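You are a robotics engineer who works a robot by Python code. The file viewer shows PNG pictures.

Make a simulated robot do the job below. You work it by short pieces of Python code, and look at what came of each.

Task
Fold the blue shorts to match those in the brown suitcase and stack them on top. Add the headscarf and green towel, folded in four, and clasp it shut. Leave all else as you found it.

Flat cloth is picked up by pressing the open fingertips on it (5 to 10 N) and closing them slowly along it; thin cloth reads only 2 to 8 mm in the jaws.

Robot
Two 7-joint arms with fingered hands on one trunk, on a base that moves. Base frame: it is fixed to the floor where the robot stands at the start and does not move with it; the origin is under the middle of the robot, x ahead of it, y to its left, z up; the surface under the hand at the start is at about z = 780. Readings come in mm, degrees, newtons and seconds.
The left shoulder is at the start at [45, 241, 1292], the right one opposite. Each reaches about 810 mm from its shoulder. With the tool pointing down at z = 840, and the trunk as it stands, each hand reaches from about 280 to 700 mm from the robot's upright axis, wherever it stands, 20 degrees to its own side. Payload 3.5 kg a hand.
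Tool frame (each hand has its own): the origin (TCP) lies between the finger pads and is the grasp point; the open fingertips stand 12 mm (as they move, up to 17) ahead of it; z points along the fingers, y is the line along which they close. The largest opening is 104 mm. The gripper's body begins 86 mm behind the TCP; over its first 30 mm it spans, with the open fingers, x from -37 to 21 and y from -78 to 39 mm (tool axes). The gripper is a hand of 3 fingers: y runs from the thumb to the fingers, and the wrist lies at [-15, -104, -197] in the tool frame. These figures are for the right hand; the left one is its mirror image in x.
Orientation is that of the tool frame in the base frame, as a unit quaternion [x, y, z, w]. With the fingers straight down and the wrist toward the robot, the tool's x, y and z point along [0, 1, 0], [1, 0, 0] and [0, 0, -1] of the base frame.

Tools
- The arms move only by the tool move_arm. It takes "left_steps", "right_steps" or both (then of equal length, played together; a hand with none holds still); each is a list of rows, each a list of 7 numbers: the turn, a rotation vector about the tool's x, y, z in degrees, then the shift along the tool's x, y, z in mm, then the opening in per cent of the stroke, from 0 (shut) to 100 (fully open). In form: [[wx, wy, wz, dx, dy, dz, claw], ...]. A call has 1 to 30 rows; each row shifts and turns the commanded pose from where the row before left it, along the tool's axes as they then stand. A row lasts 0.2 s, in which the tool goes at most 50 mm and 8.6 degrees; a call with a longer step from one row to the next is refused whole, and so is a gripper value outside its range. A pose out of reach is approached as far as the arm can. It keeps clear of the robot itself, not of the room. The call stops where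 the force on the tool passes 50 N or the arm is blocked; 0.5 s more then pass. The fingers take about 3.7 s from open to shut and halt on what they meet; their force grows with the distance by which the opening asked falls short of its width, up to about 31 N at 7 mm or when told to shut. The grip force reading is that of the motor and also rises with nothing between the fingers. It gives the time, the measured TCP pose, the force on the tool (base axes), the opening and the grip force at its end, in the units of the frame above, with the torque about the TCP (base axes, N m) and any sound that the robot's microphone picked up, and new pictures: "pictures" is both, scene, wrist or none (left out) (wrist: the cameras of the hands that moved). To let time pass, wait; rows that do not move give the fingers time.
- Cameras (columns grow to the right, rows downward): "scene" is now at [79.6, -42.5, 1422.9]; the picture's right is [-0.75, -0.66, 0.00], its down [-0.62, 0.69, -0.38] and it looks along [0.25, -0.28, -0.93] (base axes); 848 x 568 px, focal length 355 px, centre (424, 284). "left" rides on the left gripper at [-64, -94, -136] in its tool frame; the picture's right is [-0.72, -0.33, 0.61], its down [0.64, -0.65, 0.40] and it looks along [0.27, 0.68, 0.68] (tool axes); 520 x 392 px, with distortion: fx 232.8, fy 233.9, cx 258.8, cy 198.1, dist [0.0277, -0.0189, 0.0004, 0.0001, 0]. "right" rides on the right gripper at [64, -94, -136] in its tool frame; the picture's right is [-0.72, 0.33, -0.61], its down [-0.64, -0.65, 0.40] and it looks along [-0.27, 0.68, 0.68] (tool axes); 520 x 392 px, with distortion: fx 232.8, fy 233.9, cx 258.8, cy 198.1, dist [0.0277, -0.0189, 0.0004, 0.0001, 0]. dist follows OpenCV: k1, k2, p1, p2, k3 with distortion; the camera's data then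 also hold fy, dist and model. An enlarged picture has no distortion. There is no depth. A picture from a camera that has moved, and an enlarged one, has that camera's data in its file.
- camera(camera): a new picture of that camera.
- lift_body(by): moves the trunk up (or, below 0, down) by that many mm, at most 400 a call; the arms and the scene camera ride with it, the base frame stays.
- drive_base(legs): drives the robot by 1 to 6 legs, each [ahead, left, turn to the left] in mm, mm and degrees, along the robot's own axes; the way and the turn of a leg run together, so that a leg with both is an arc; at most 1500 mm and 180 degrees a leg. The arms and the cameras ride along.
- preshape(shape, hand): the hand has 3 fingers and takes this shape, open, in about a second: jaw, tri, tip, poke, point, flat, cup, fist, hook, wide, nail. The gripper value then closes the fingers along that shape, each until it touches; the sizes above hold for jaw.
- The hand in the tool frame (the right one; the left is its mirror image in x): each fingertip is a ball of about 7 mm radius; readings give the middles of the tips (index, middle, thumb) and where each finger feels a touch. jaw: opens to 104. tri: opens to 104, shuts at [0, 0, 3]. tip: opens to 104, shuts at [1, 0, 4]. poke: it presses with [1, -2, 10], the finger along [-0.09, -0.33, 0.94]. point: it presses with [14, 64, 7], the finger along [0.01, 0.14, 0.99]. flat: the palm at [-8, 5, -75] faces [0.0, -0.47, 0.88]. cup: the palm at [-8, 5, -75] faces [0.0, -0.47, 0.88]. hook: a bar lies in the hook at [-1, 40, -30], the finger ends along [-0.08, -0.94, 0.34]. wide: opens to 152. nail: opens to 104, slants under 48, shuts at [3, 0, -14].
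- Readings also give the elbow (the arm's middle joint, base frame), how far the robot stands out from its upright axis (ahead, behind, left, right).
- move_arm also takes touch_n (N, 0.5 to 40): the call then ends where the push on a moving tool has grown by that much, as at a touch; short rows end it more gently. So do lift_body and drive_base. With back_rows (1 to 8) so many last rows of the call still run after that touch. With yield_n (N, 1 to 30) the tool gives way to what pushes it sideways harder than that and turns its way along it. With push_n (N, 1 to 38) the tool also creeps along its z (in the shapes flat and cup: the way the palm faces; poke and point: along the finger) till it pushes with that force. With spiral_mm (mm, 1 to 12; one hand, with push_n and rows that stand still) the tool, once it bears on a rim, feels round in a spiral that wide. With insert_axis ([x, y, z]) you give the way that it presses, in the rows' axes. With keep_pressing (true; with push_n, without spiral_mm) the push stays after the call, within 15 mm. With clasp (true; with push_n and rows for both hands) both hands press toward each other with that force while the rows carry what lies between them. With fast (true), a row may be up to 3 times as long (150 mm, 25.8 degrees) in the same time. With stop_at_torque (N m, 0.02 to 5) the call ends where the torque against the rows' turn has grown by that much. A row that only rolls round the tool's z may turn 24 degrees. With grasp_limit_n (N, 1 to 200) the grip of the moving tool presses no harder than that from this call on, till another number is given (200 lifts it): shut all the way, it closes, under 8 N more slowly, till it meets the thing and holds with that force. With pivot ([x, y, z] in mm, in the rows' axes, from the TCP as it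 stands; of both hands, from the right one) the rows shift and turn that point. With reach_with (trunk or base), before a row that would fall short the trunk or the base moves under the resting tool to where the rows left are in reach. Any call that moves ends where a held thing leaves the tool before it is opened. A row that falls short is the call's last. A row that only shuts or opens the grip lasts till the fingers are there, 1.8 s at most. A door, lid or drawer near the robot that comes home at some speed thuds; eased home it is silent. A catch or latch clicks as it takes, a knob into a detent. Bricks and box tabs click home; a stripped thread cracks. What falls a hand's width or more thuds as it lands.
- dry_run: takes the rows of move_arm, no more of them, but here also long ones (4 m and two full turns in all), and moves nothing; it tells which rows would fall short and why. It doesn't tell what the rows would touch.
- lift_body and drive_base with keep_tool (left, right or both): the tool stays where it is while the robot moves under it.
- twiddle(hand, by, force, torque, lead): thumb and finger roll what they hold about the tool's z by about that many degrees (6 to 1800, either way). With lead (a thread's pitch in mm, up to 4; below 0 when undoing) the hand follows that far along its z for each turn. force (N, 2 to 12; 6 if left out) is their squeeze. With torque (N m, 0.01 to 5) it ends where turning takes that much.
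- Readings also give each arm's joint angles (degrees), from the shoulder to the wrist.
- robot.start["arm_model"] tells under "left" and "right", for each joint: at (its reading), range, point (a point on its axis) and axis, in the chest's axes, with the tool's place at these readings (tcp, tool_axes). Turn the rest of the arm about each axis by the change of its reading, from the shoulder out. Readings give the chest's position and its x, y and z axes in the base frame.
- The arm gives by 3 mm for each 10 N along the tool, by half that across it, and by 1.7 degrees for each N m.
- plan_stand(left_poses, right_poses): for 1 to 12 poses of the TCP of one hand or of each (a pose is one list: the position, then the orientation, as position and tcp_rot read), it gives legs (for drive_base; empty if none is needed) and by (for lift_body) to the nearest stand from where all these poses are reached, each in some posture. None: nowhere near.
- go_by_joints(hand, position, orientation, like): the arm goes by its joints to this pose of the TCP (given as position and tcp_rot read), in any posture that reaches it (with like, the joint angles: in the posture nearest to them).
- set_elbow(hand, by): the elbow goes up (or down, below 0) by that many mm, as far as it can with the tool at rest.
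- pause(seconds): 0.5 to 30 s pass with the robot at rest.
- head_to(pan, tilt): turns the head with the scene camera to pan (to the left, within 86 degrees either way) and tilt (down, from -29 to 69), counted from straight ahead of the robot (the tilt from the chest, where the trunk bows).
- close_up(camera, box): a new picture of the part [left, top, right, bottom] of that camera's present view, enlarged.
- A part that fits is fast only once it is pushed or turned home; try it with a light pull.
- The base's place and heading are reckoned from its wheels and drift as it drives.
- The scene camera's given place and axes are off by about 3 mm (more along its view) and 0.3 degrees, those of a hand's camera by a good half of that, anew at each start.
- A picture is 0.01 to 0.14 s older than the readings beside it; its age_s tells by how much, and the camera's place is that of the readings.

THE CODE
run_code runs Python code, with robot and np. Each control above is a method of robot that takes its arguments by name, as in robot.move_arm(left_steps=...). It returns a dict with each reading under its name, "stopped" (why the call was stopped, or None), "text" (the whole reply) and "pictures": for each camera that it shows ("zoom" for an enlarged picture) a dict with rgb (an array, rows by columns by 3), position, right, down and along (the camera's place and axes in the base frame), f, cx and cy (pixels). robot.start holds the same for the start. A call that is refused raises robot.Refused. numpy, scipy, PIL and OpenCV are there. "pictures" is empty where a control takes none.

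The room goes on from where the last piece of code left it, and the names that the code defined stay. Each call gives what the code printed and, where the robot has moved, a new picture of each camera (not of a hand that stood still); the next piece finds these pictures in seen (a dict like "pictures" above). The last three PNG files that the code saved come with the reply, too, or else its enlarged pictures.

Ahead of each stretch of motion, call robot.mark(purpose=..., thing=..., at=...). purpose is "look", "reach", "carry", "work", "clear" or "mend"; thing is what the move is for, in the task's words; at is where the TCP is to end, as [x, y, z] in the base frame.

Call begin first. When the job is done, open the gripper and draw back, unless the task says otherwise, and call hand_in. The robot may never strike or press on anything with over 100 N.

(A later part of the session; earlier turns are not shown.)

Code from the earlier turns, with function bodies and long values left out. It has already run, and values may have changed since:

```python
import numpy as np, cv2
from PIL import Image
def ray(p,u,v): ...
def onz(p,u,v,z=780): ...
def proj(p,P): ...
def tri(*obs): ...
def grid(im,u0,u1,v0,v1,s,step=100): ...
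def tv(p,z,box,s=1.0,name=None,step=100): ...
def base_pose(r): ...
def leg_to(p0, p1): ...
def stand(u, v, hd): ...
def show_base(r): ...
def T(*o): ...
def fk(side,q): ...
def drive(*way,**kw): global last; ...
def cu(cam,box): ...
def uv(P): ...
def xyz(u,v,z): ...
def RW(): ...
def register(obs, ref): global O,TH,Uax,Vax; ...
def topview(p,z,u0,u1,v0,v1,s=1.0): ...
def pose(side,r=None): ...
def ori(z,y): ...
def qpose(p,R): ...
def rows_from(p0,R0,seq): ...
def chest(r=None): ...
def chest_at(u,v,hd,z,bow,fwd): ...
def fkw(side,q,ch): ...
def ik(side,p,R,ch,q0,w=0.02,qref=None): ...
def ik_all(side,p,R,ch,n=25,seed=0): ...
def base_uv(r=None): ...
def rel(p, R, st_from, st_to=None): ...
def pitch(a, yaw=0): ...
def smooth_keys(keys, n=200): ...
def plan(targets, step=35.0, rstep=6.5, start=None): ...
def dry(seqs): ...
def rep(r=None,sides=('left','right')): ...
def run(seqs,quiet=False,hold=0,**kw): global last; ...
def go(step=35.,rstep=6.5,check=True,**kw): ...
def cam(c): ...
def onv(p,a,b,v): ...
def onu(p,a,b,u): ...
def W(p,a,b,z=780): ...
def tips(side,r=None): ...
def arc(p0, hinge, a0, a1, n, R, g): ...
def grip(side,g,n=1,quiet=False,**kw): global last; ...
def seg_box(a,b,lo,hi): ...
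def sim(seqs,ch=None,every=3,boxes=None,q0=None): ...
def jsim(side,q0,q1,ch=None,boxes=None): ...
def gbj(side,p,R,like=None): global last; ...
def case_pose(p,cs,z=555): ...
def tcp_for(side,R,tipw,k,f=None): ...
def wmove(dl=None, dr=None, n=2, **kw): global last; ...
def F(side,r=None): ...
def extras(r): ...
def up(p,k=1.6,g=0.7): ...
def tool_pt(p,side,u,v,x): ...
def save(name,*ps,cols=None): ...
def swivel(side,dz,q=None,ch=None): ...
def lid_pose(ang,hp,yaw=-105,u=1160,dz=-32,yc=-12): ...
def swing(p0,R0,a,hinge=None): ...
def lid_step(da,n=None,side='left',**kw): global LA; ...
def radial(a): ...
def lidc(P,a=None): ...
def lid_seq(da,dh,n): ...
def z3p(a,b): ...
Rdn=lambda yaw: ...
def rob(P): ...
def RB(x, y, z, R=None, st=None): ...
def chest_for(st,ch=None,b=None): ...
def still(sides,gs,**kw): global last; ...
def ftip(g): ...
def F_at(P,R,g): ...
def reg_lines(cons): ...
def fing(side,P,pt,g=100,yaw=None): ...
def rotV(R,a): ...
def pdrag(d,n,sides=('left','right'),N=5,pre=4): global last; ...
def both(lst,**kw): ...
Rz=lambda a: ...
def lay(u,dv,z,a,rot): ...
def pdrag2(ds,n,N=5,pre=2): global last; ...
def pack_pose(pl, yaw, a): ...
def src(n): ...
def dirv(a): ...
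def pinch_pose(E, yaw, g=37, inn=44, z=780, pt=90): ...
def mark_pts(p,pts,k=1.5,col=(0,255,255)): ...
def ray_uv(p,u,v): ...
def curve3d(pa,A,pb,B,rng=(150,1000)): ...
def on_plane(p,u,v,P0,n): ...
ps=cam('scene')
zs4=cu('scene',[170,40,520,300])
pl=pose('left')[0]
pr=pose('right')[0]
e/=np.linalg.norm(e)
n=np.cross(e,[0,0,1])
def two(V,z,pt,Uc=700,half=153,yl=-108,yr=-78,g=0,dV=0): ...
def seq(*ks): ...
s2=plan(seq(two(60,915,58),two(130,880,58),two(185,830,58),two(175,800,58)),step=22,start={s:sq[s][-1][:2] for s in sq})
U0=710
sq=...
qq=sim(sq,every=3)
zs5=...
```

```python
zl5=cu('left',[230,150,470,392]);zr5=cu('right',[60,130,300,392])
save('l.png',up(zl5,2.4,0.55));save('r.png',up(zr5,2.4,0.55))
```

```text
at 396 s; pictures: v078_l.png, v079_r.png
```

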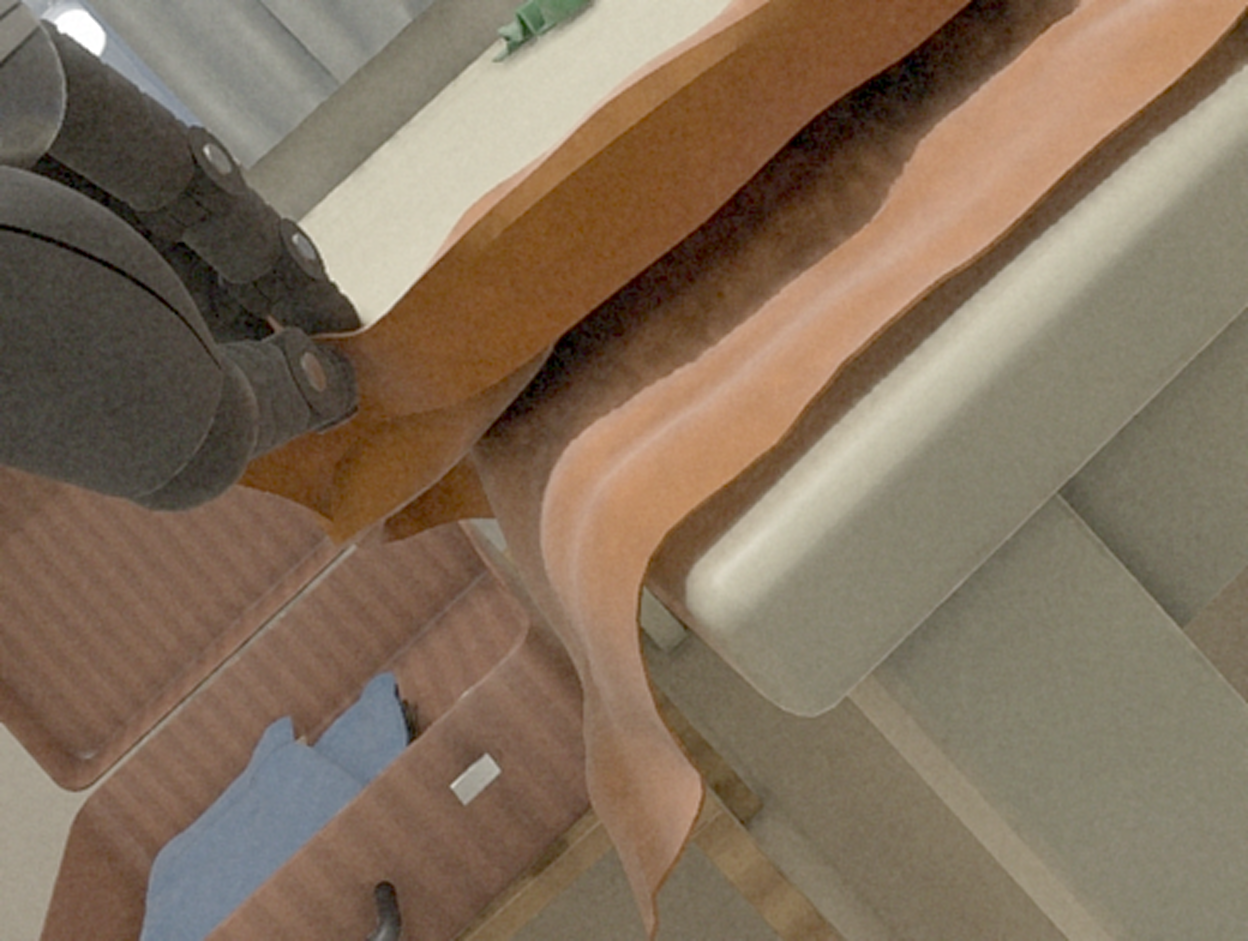

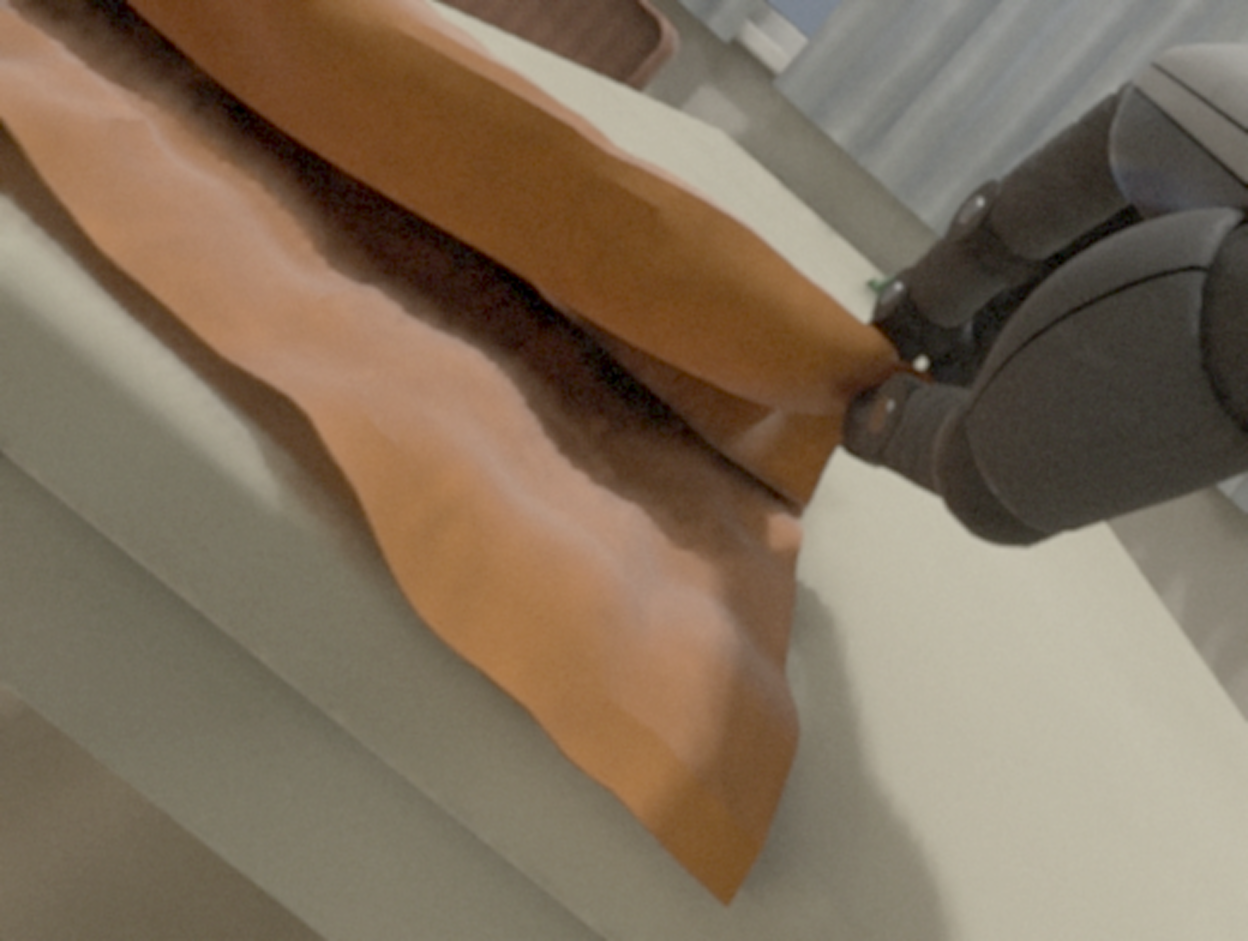

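```python
A=np.array([(330,536),(400,538),(520,518),(640,503),(760,480),(880,447),(980,410)])/1.6
Br=np.array([(135,0),(230,105),(330,180),(440,240),(540,295),(650,360),(780,405),(845,410)])/2.4
Bl=np.array([(385,415),(470,395),(560,335),(700,225),(830,105),(965,0)])/2.4
print(curve3d(zs5,A[3:],zr5,Br,(500,900)));print(curve3d(zs5,A[:4],zl5,Bl,(500,900)))
A=np.array([(400,483),(540,447),(660,412),(780,402),(900,380)])/1.6
Br=np.array([(430,0),(520,65),(610,145),(720,210),(800,280),(875,330)])/2.4
Bl=np.array([(365,330),(440,255),(480,200),(560,145),(620,85),(730,10)])/2.4
print('ridge');print(curve3d(zs5,A[2:],zr5,Br,(500,900)));print(curve3d(zs5,A[:3],zl5,Bl,(500,900)))
A=np.array([(330,668),(450,648),(600,630),(740,598),(880,583),(1000,590),(1112,576)])/1.6
Br=np.array([(0,125),(90,245),(220,350),(305,410),(370,530),(420,620),(530,715),(640,820),(732,905)])/2.4
Bl=np.array([(660,540),(775,440),(850,360),(940,280),(1080,160),(1247,10)])/2.4
print('bottom');print(curve3d(zs5,A[3:],zr5,Br,(500,900)));print(curve3d(zs5,A[:3],zl5,Bl,(500,900)))
print(T((zs5,247/1.6,730/1.6),(zl5,652/2.4,940/2.4)),T((zs5,1112/1.6,576/1.6),(zr5,732/2.4,905/2.4)))
```

```text
[[713.8 176.8 794.5   0.3]
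 [667.1 173.6 792.    0.5]
 [619.6 175.1 802.4   0.5]
 [580.  173.9 813.7   0.3]]
[[829.4 171.8 799.4   0.3]
 [803.9 177.1 798.1   0.3]
 [759.2 175.7 796.2   0.3]
 [714.  174.4 791.2   4.8]]
ridge
[[699.9 156.5 821.9  27.9]
 [655.2 169.9 833.    0.5]
 [610.3 172.8 838.1   0.4]]
[[796.8 172.7 825.4   0.3]
 [745.9 162.2 819.9   0.5]
 [701.1 132.7 792.3  58.8]]
bottom
[[682.4 221.6 785.6   0.5]
 [629.5 225.4 785.    0.3]
 [584.4 232.9 777.3   0.6]
 [540.4 234.3 775.3   0.3]]
[[835.1 219.8 783.6   0.3]
 [791.3 219.9 783.2   0.6]
 [735.8 223.6 783.5   0.5]]
(array([878.1, 212.7, 737.9]), [1.6, 1.6]) (array([539.5, 236.5, 777.6]), [1.6, 1.6])
at 396 s; pictures: none, as the robot has not moved
```

```python
U0=709;H=153
sq=plan(seq(two(190,834,46,U0,H),two(197,830,46,U0,H),two(195,816,46,U0,H),two(180,805,46,U0,H),two(163,800,46,U0,H)),step=8,rstep=4)
if dry(sq):
    robot.mark(purpose='work',thing='fold the headscarf in half',at=list(xyz(*sq['left'][-1][0])))
    r=run(sq,hold=1)
    zs5=cu('scene',[240,170,500,340]);save('s.png',up(zs5,1.6))
    zl5=cu('left',[260,60,520,330]);zr5=cu('right',[0,60,280,330])
    save('h.png',up(zl5,1.5,0.55),up(zr5,1.5,0.55))
```

```text
DRY: every row is in reach
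left p [862.1 163.4 800.3] z [-0.22 -0.66 -0.72] y [-0.22 -0.68  0.69] F [0.4 1.9 0.9] open 1.2 grip 30.9 elb [1017.  619.  948.] q [  9.  19. -20.  82.  23.   2.  -4.]
right p [556.2 163.4 800.3] z [ 0.15 -0.68 -0.72] y [ 0.15 -0.7   0.7 ] F [ 0.4 -0.8  0.6] open 2.9 grip 31.3 elb [437. 633. 935.] q [ 10.   4. -16.  80. -29.  -1.  34.]
t 398.3 stopped None {"left joints allow a turn about the tool's z of": [290.0, -20.0], "right joints allow a turn about the tool's z of": [10.0, -300.0], 'stops so far': 1}
at 398 s; pictures: scene, right, left, v080_s.png, v081_h.png
```

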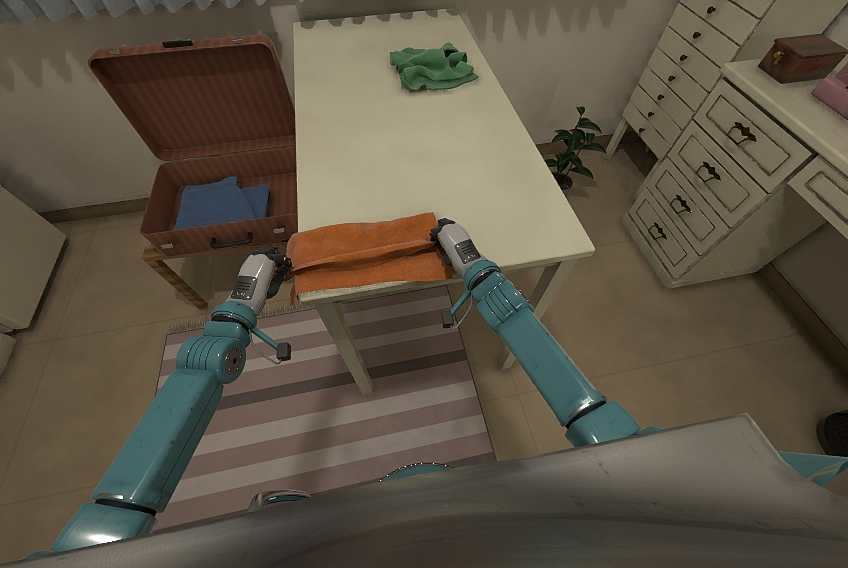

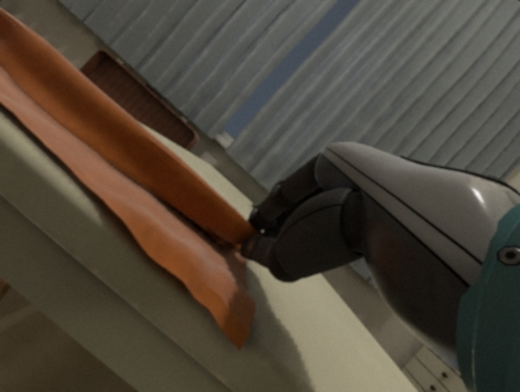

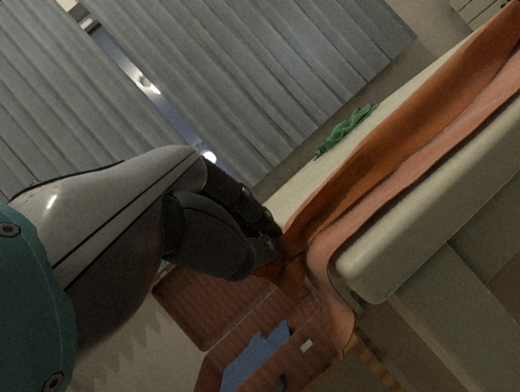

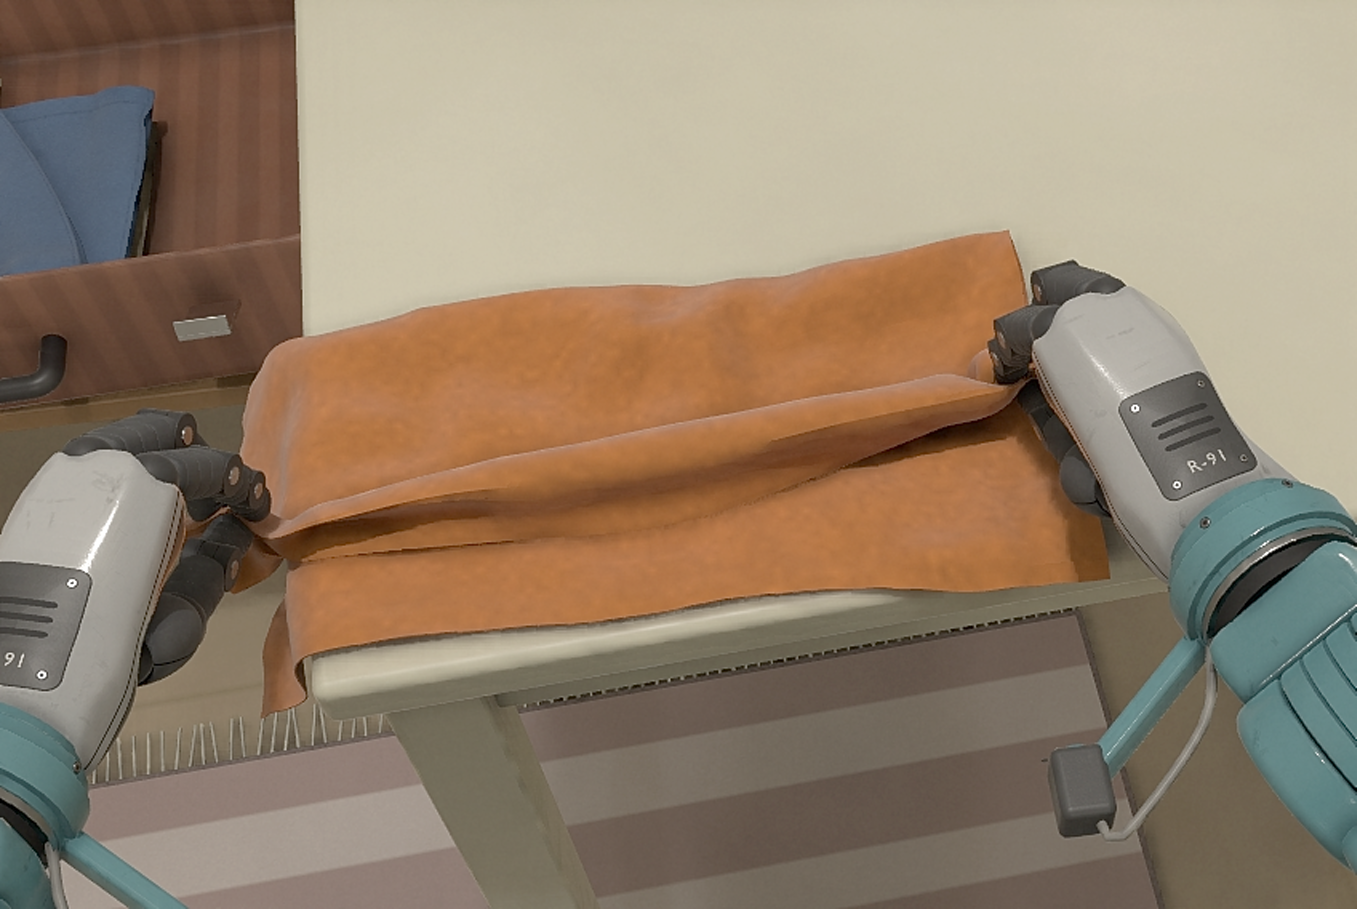

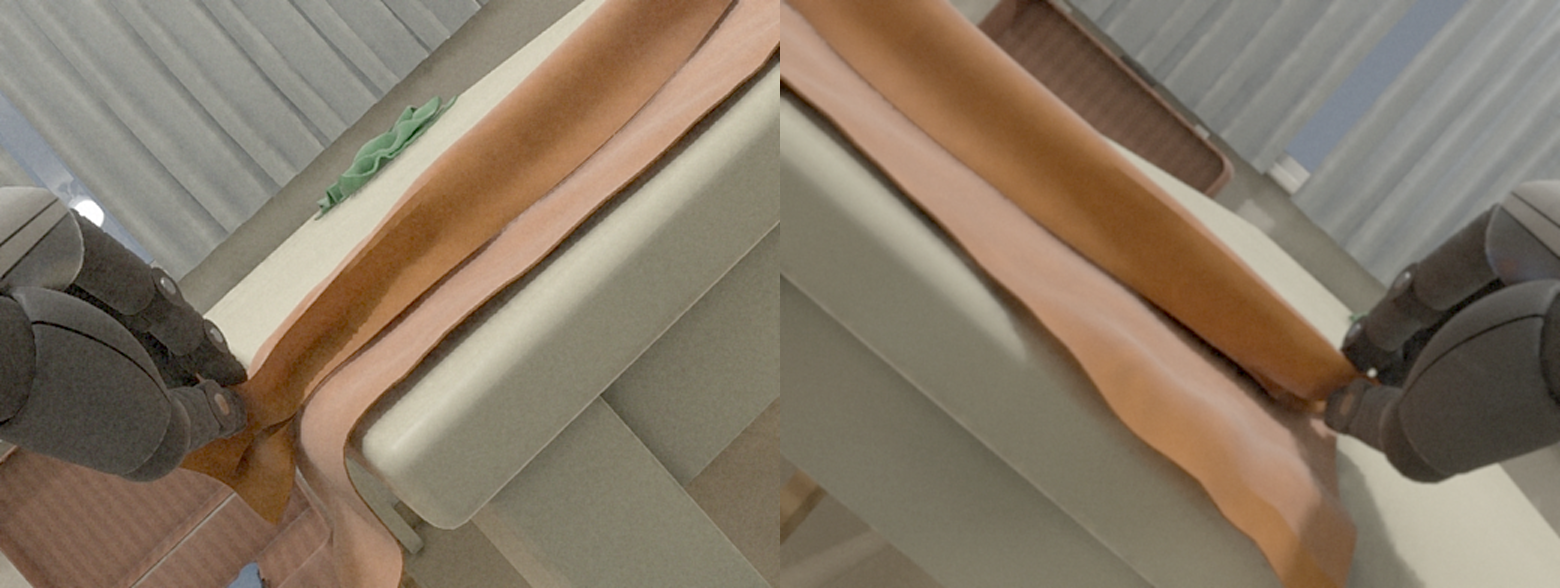

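```python
def two2(V,zl,zr,pt,Uc,half,g=0):
    a=two(V,zl,pt,Uc,half,g=g);a['right'][0][2]=zr;return a
sq=plan(seq(two2(152,794,797,46,709,155),two2(150,793,796.5,46,709,156),two2(172,793,796.5,46,709,156)),step=6,rstep=4)
if dry(sq):
    r=run(sq,hold=1)
    zs5=cu('scene',[240,170,500,340]);save('s.png',up(zs5,1.6))
    zl5=cu('left',[260,60,520,330]);zr5=cu('right',[0,60,280,330])
    save('h.png',up(zl5,1.5,0.55),up(zr5,1.5,0.55))
```

```text
DRY: every row is in reach
left p [864.1 171.1 792.3] z [-0.21 -0.66 -0.72] y [-0.22 -0.68  0.69] F [-1.6  1.1  1.2] open 1.2 grip 31.0 elb [1018.  623.  947.] q [  8.  19. -20.  82.  23.   3.  -4.]
right p [553.8 171.9 795.8] z [ 0.14 -0.68 -0.72] y [ 0.15 -0.7   0.7 ] F [ 1.7 -1.9 -0.7] open 2.9 grip 30.7 elb [442. 643. 934.] q [  8.   3. -14.  80. -29.  -0.  32.]
t 400.1 stopped None {"left joints allow a turn about the tool's z of": [280.0, -20.0], "right joints allow a turn about the tool's z of": [0.0, -300.0], 'stops so far': 1}
at 400 s; pictures: scene, right, left, v082_s.png, v083_h.png
```

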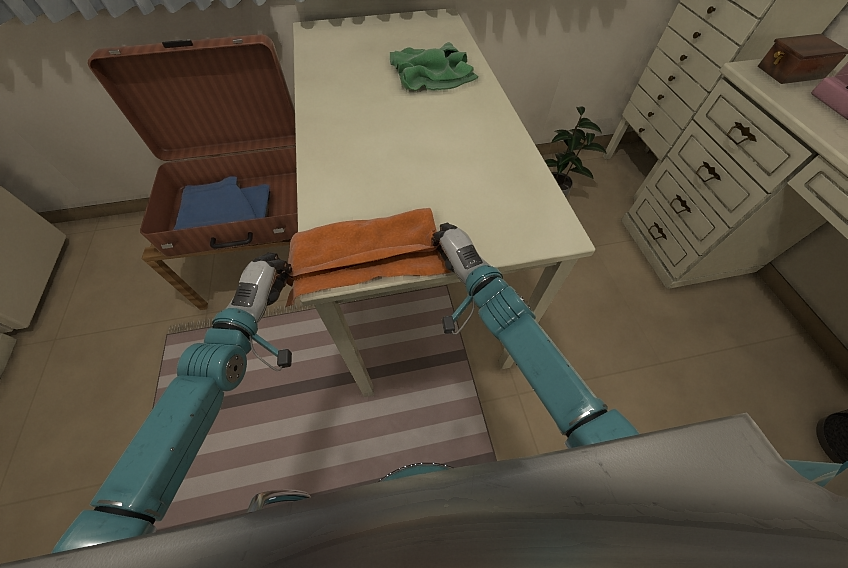

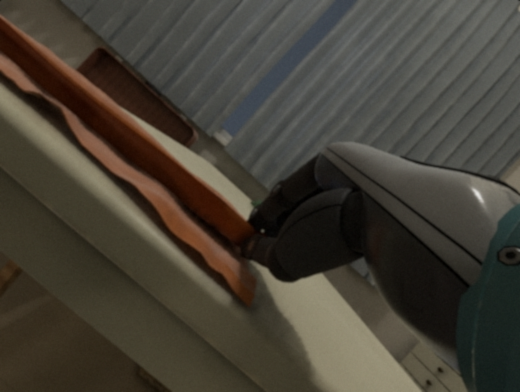

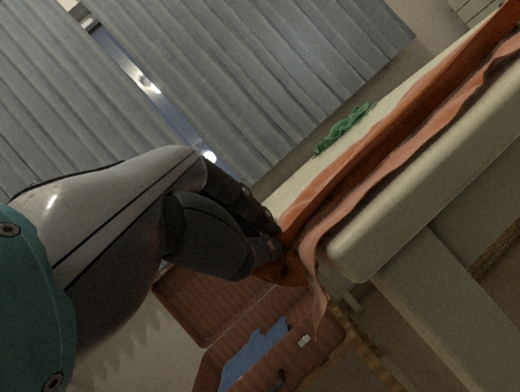

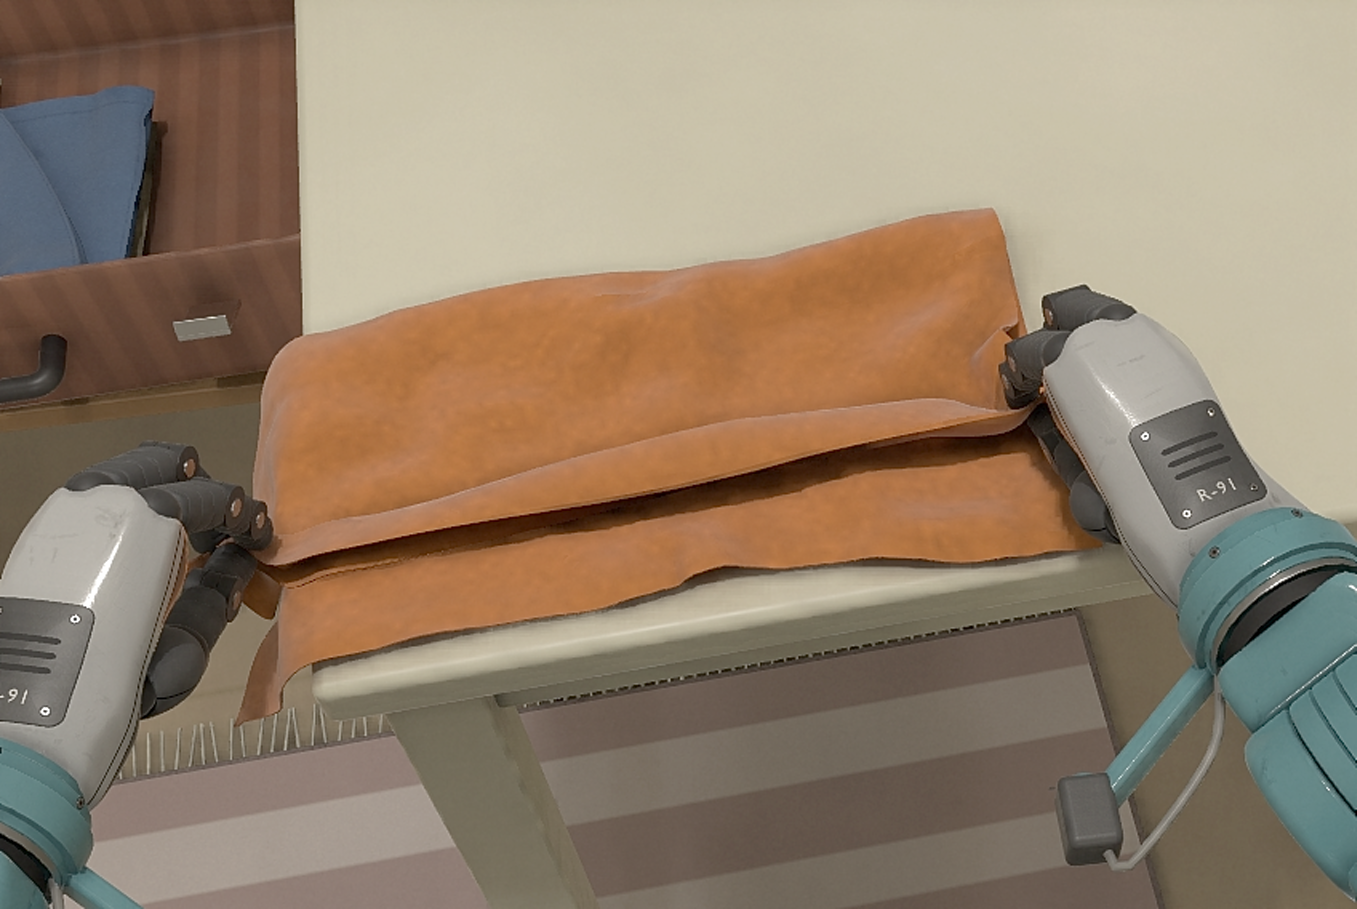

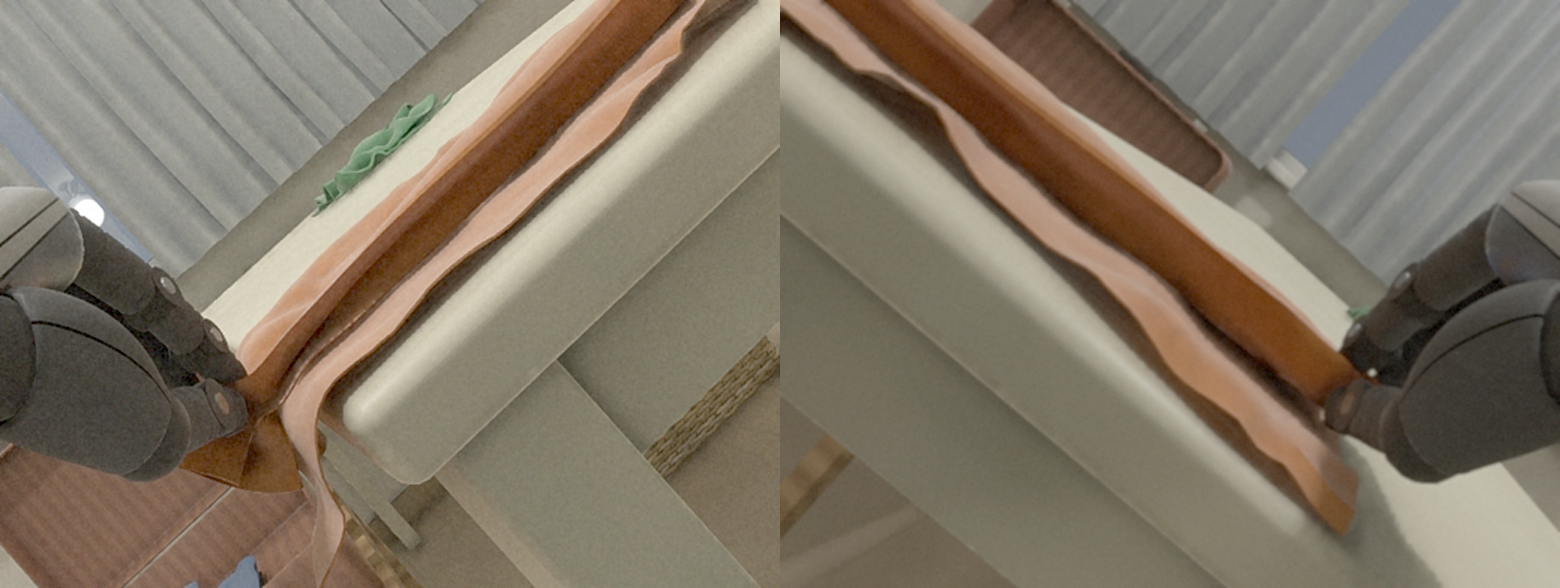

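```python
U0=709
sq=plan(seq(two(165,815,46,U0,152),two(150,850,46,U0,146),two(135,880,46,U0,136)),step=12,rstep=4)
if dry(sq):
    robot.mark(purpose='mend',thing='straighten the headscarf hem',at=list(xyz(*sq['left'][-1][0])))
    r=run(sq,hold=1)
    zs5=cu('scene',[240,150,500,330]);save('s.png',up(zs5,1.6))
    zl5=cu('left',[260,60,520,392]);zr5=cu('right',[0,60,280,392])
    save('h.png',up(zl5,1.5,0.55),up(zr5,1.5,0.55))
```

```text
DRY: every row is in reach
left p [845.3 135.4 880.4] z [-0.21 -0.66 -0.72] y [-0.21 -0.69  0.69] F [1.  1.6 0.2] open 1.2 grip 30.9 elb [996. 604. 944.] q [ 12.  14. -14.  94.  20. -16.  -4.]
right p [572.8 134.5 880. ] z [ 0.15 -0.67 -0.72] y [ 0.15 -0.71  0.69] F [-1.2 -1.2 -0.7] open 2.9 grip 31.5 elb [406. 597. 946.] q [ 17.  10. -26.  91. -22. -20.  37.]
t 402.6 stopped None {"left joints allow a turn about the tool's z of": [300.0, -10.0], "right joints allow a turn about the tool's z of": [10.0, -310.0], 'stops so far': 1}
at 403 s; pictures: scene, right, left, v084_s.png, v085_h.png
```

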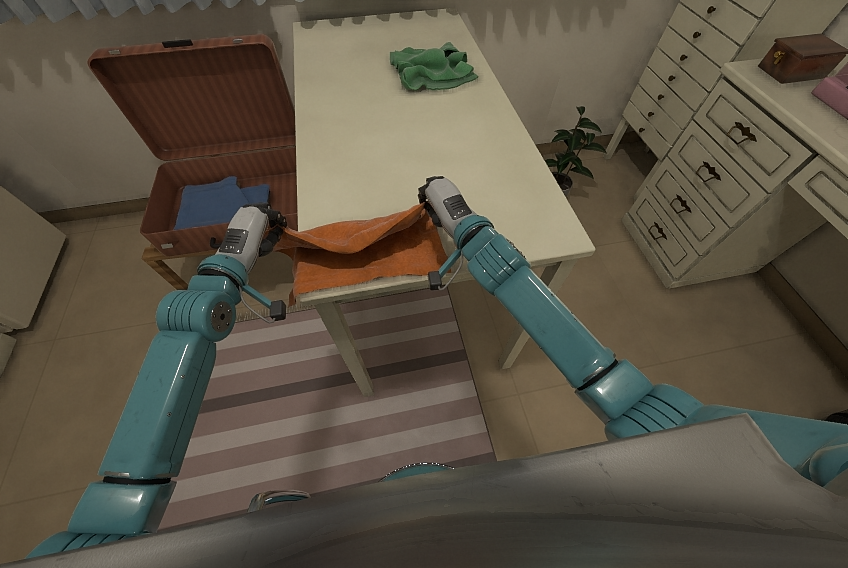

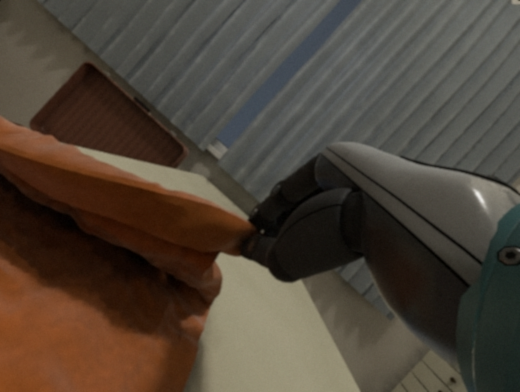

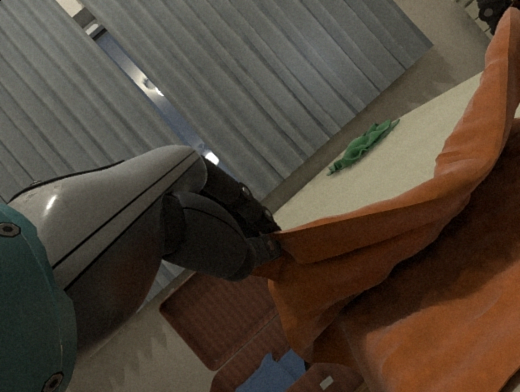

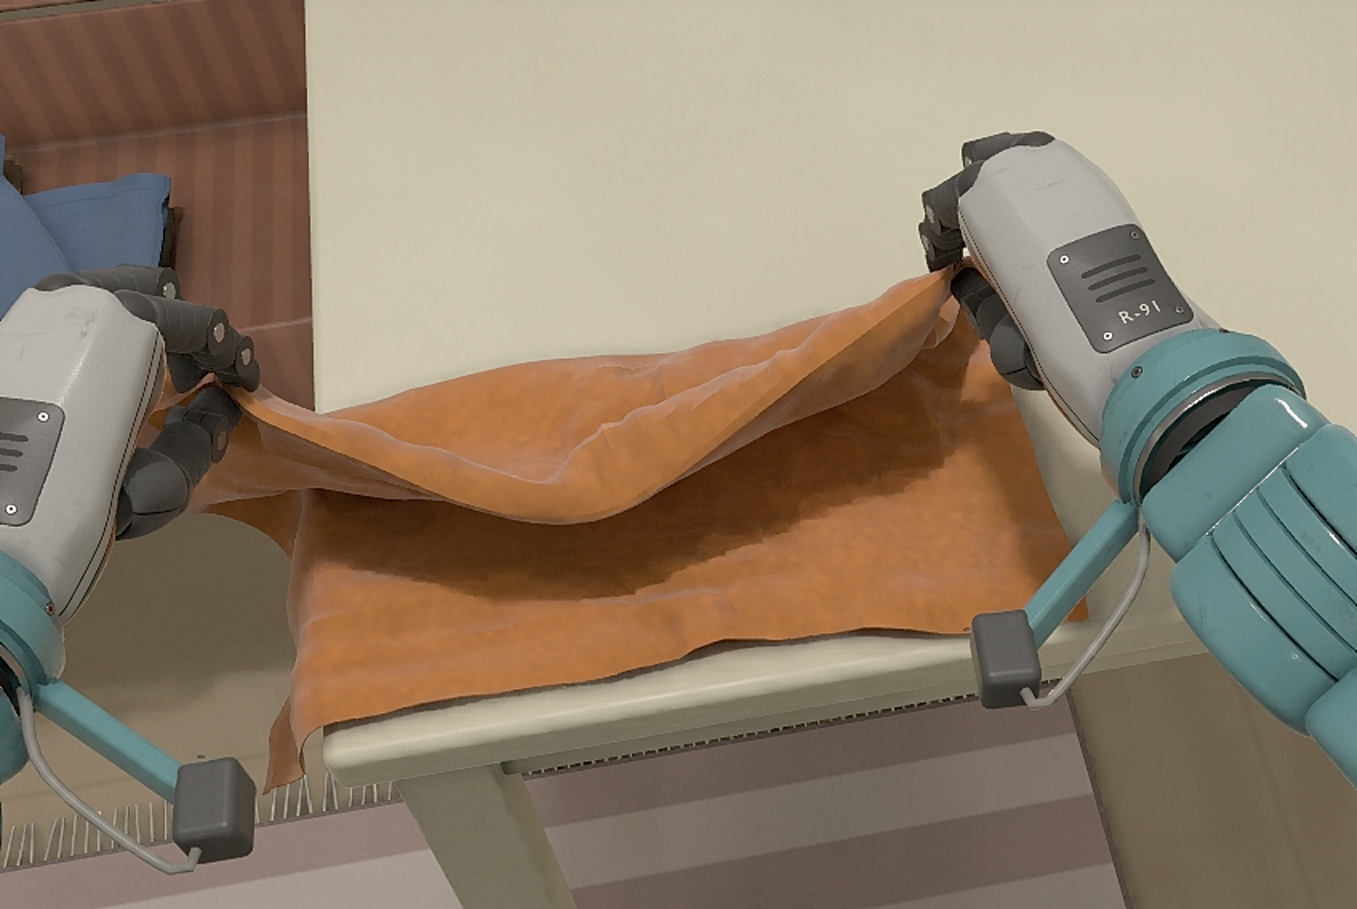

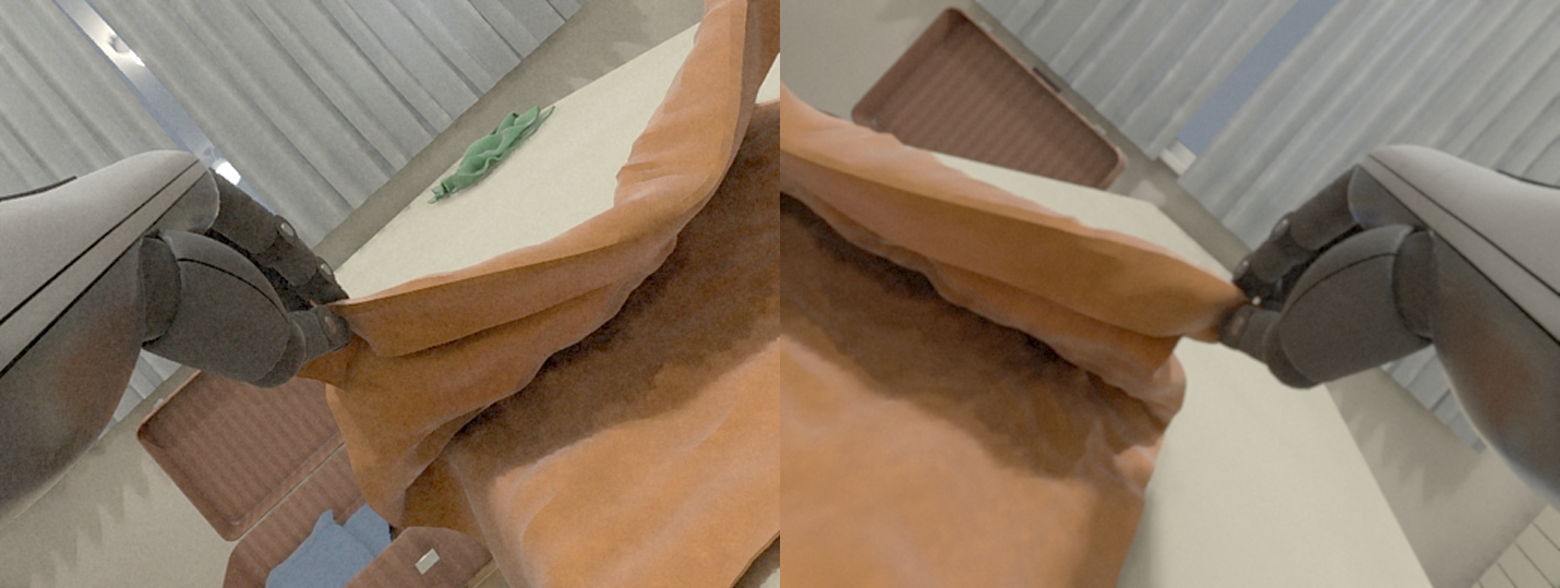

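```python
U0=710
sq=plan(seq(two(158,868,46,U0,130),two(176,846,46,U0,130),two(184,828,46,U0,131)),step=9,rstep=4)
if dry(sq):
    robot.mark(purpose='work',thing='fold the headscarf in half',at=list(xyz(*sq['left'][-1][0])))
    r=run(sq,hold=1)
    zs5=cu('scene',[240,170,500,340]);save('s.png',up(zs5,1.6))
    zl5=cu('left',[260,60,520,392]);zr5=cu('right',[0,60,280,392])
    save('h.png',up(zl5,1.5,0.55),up(zr5,1.5,0.55))
```

```text
DRY: every row is in reach
left p [842.1 184.2 827.4] z [-0.21 -0.66 -0.72] y [-0.23 -0.68  0.69] F [1.1 1.2 0.8] open 1.2 grip 31.0 elb [1000.  647.  939.] q [  4.  14. -15.  93.  19.  -6.  -6.]
right p [578.9 184.3 827.6] z [ 0.14 -0.68 -0.72] y [ 0.15 -0.71  0.69] F [ 0.1 -1.6 -0.5] open 2.9 grip 31.3 elb [439. 654. 932.] q [  6.   4. -19.  90. -32. -10.  36.]
t 405.1 stopped None {"left joints allow a turn about the tool's z of": [290.0, -10.0], "right joints allow a turn about the tool's z of": [0.0, -310.0], 'stops so far': 1}
at 405 s; pictures: scene, right, left, v086_s.png, v087_h.png
```

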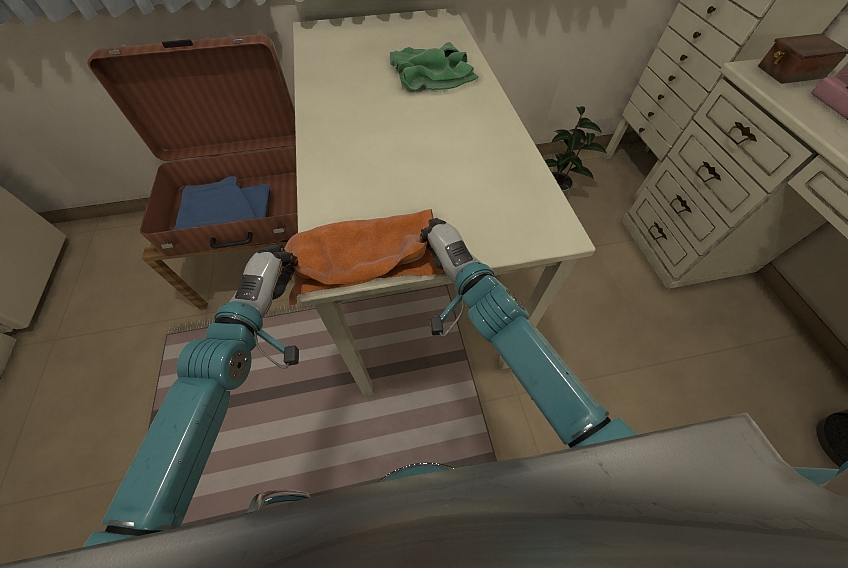

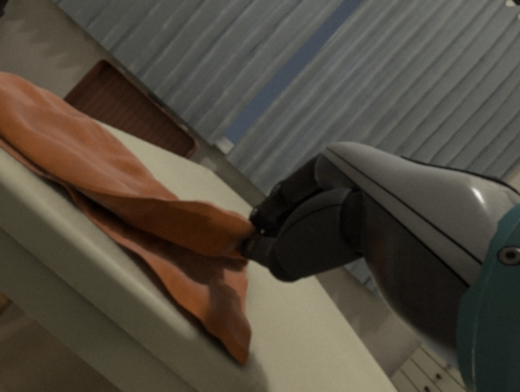

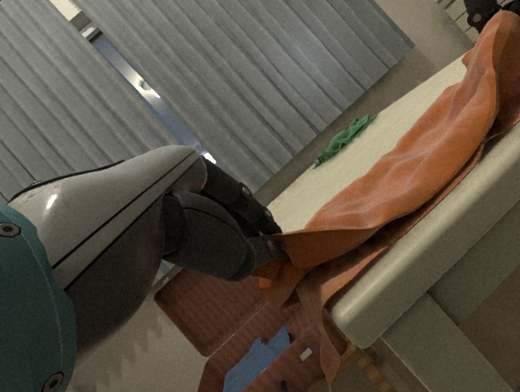

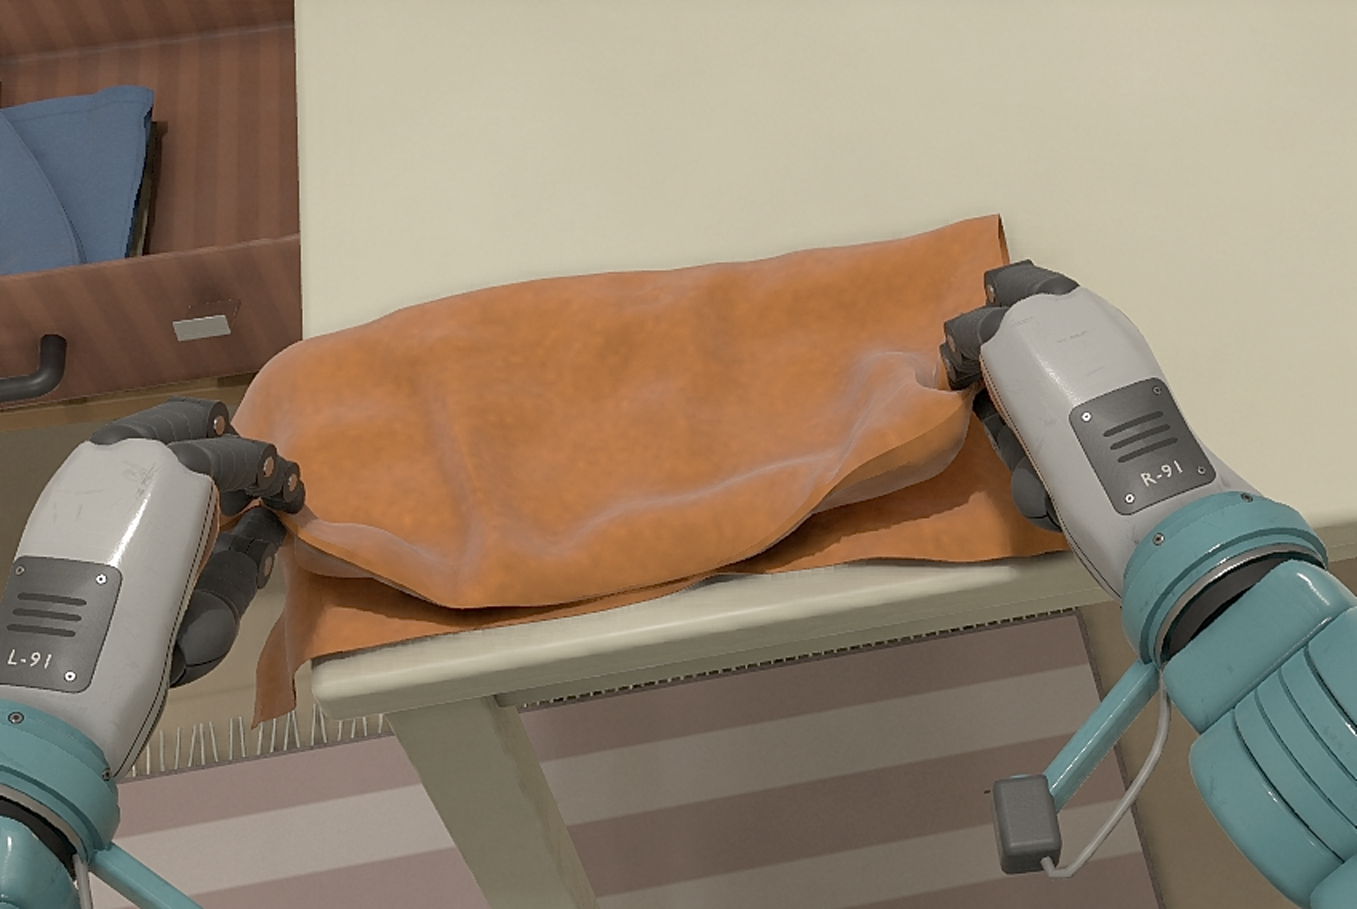

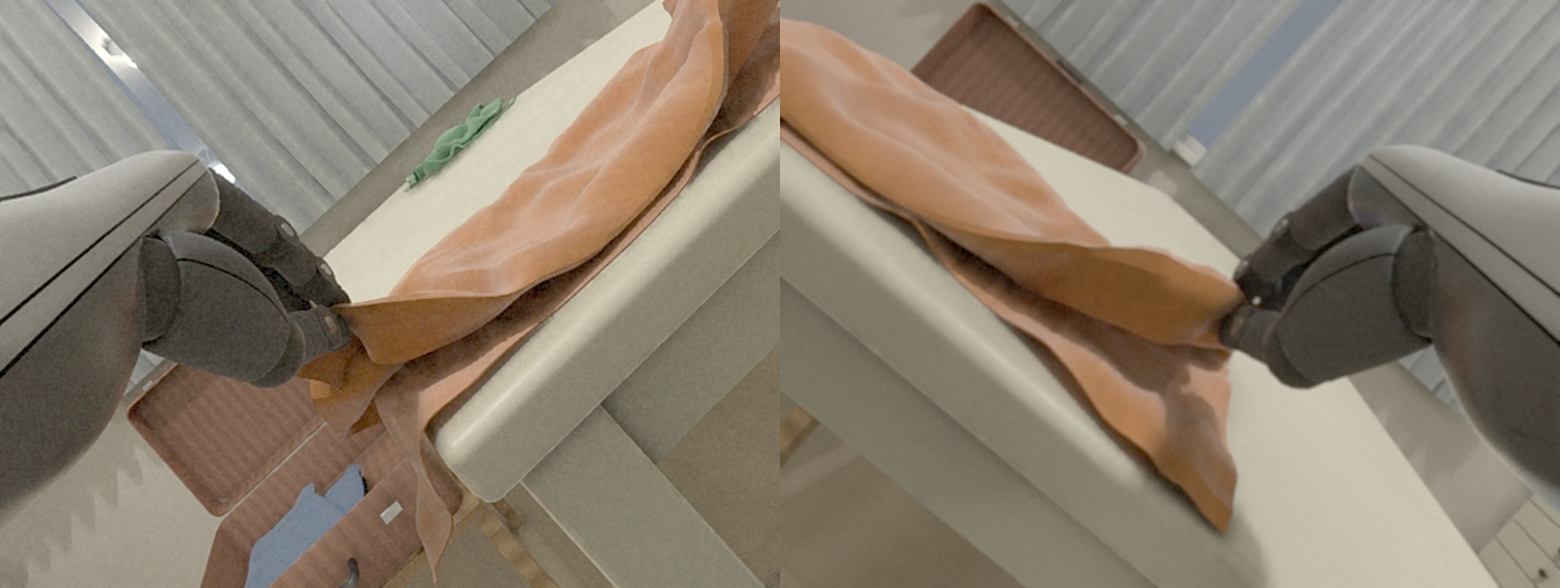

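```python
def lr(L,R_,pt=46,g=0,yl=-108,yr=-78): return {'left':(np.array(L,float),pitch(pt,yl),g),'right':(np.array(R_,float),pitch(pt,yr),g)}
sq=plan(seq(lr((852,194,818),(569,196,818)),lr((859,196,806),(562,200,807)),lr((861,188,796),(560,192,798))),step=6,rstep=4)
if dry(sq):
    r=run(sq,hold=1)
    zs5=cu('scene',[260,190,480,320]);save('s.png',up(zs5,1.6))
    zl5=cu('left',[260,60,520,330]);zr5=cu('right',[0,60,280,330])
    save('h.png',up(zl5,1.5,0.55),up(zr5,1.5,0.55))
```

```text
DRY: every row is in reach
left p [860.8 187.5 796.8] z [-0.21 -0.66 -0.72] y [-0.22 -0.68  0.69] F [0.9 1.5 0.7] open 1.2 grip 31.7 elb [1017.  643.  944.] q [  4.  18. -18.  86.  21.   1.  -4.]
right p [559.9 192.  798.7] z [ 0.14 -0.68 -0.72] y [ 0.15 -0.71  0.69] F [-1.1 -1.9 -0.8] open 2.9 grip 31.1 elb [440. 662. 932.] q [  4.   3. -15.  85. -33.  -2.  36.]
t 407.3 stopped None {"left joints allow a turn about the tool's z of": [280.0, -20.0], "right joints allow a turn about the tool's z of": [0.0, -300.0], 'stops so far': 1}
at 407 s; pictures: scene, right, left, v088_s.png, v089_h.png
```

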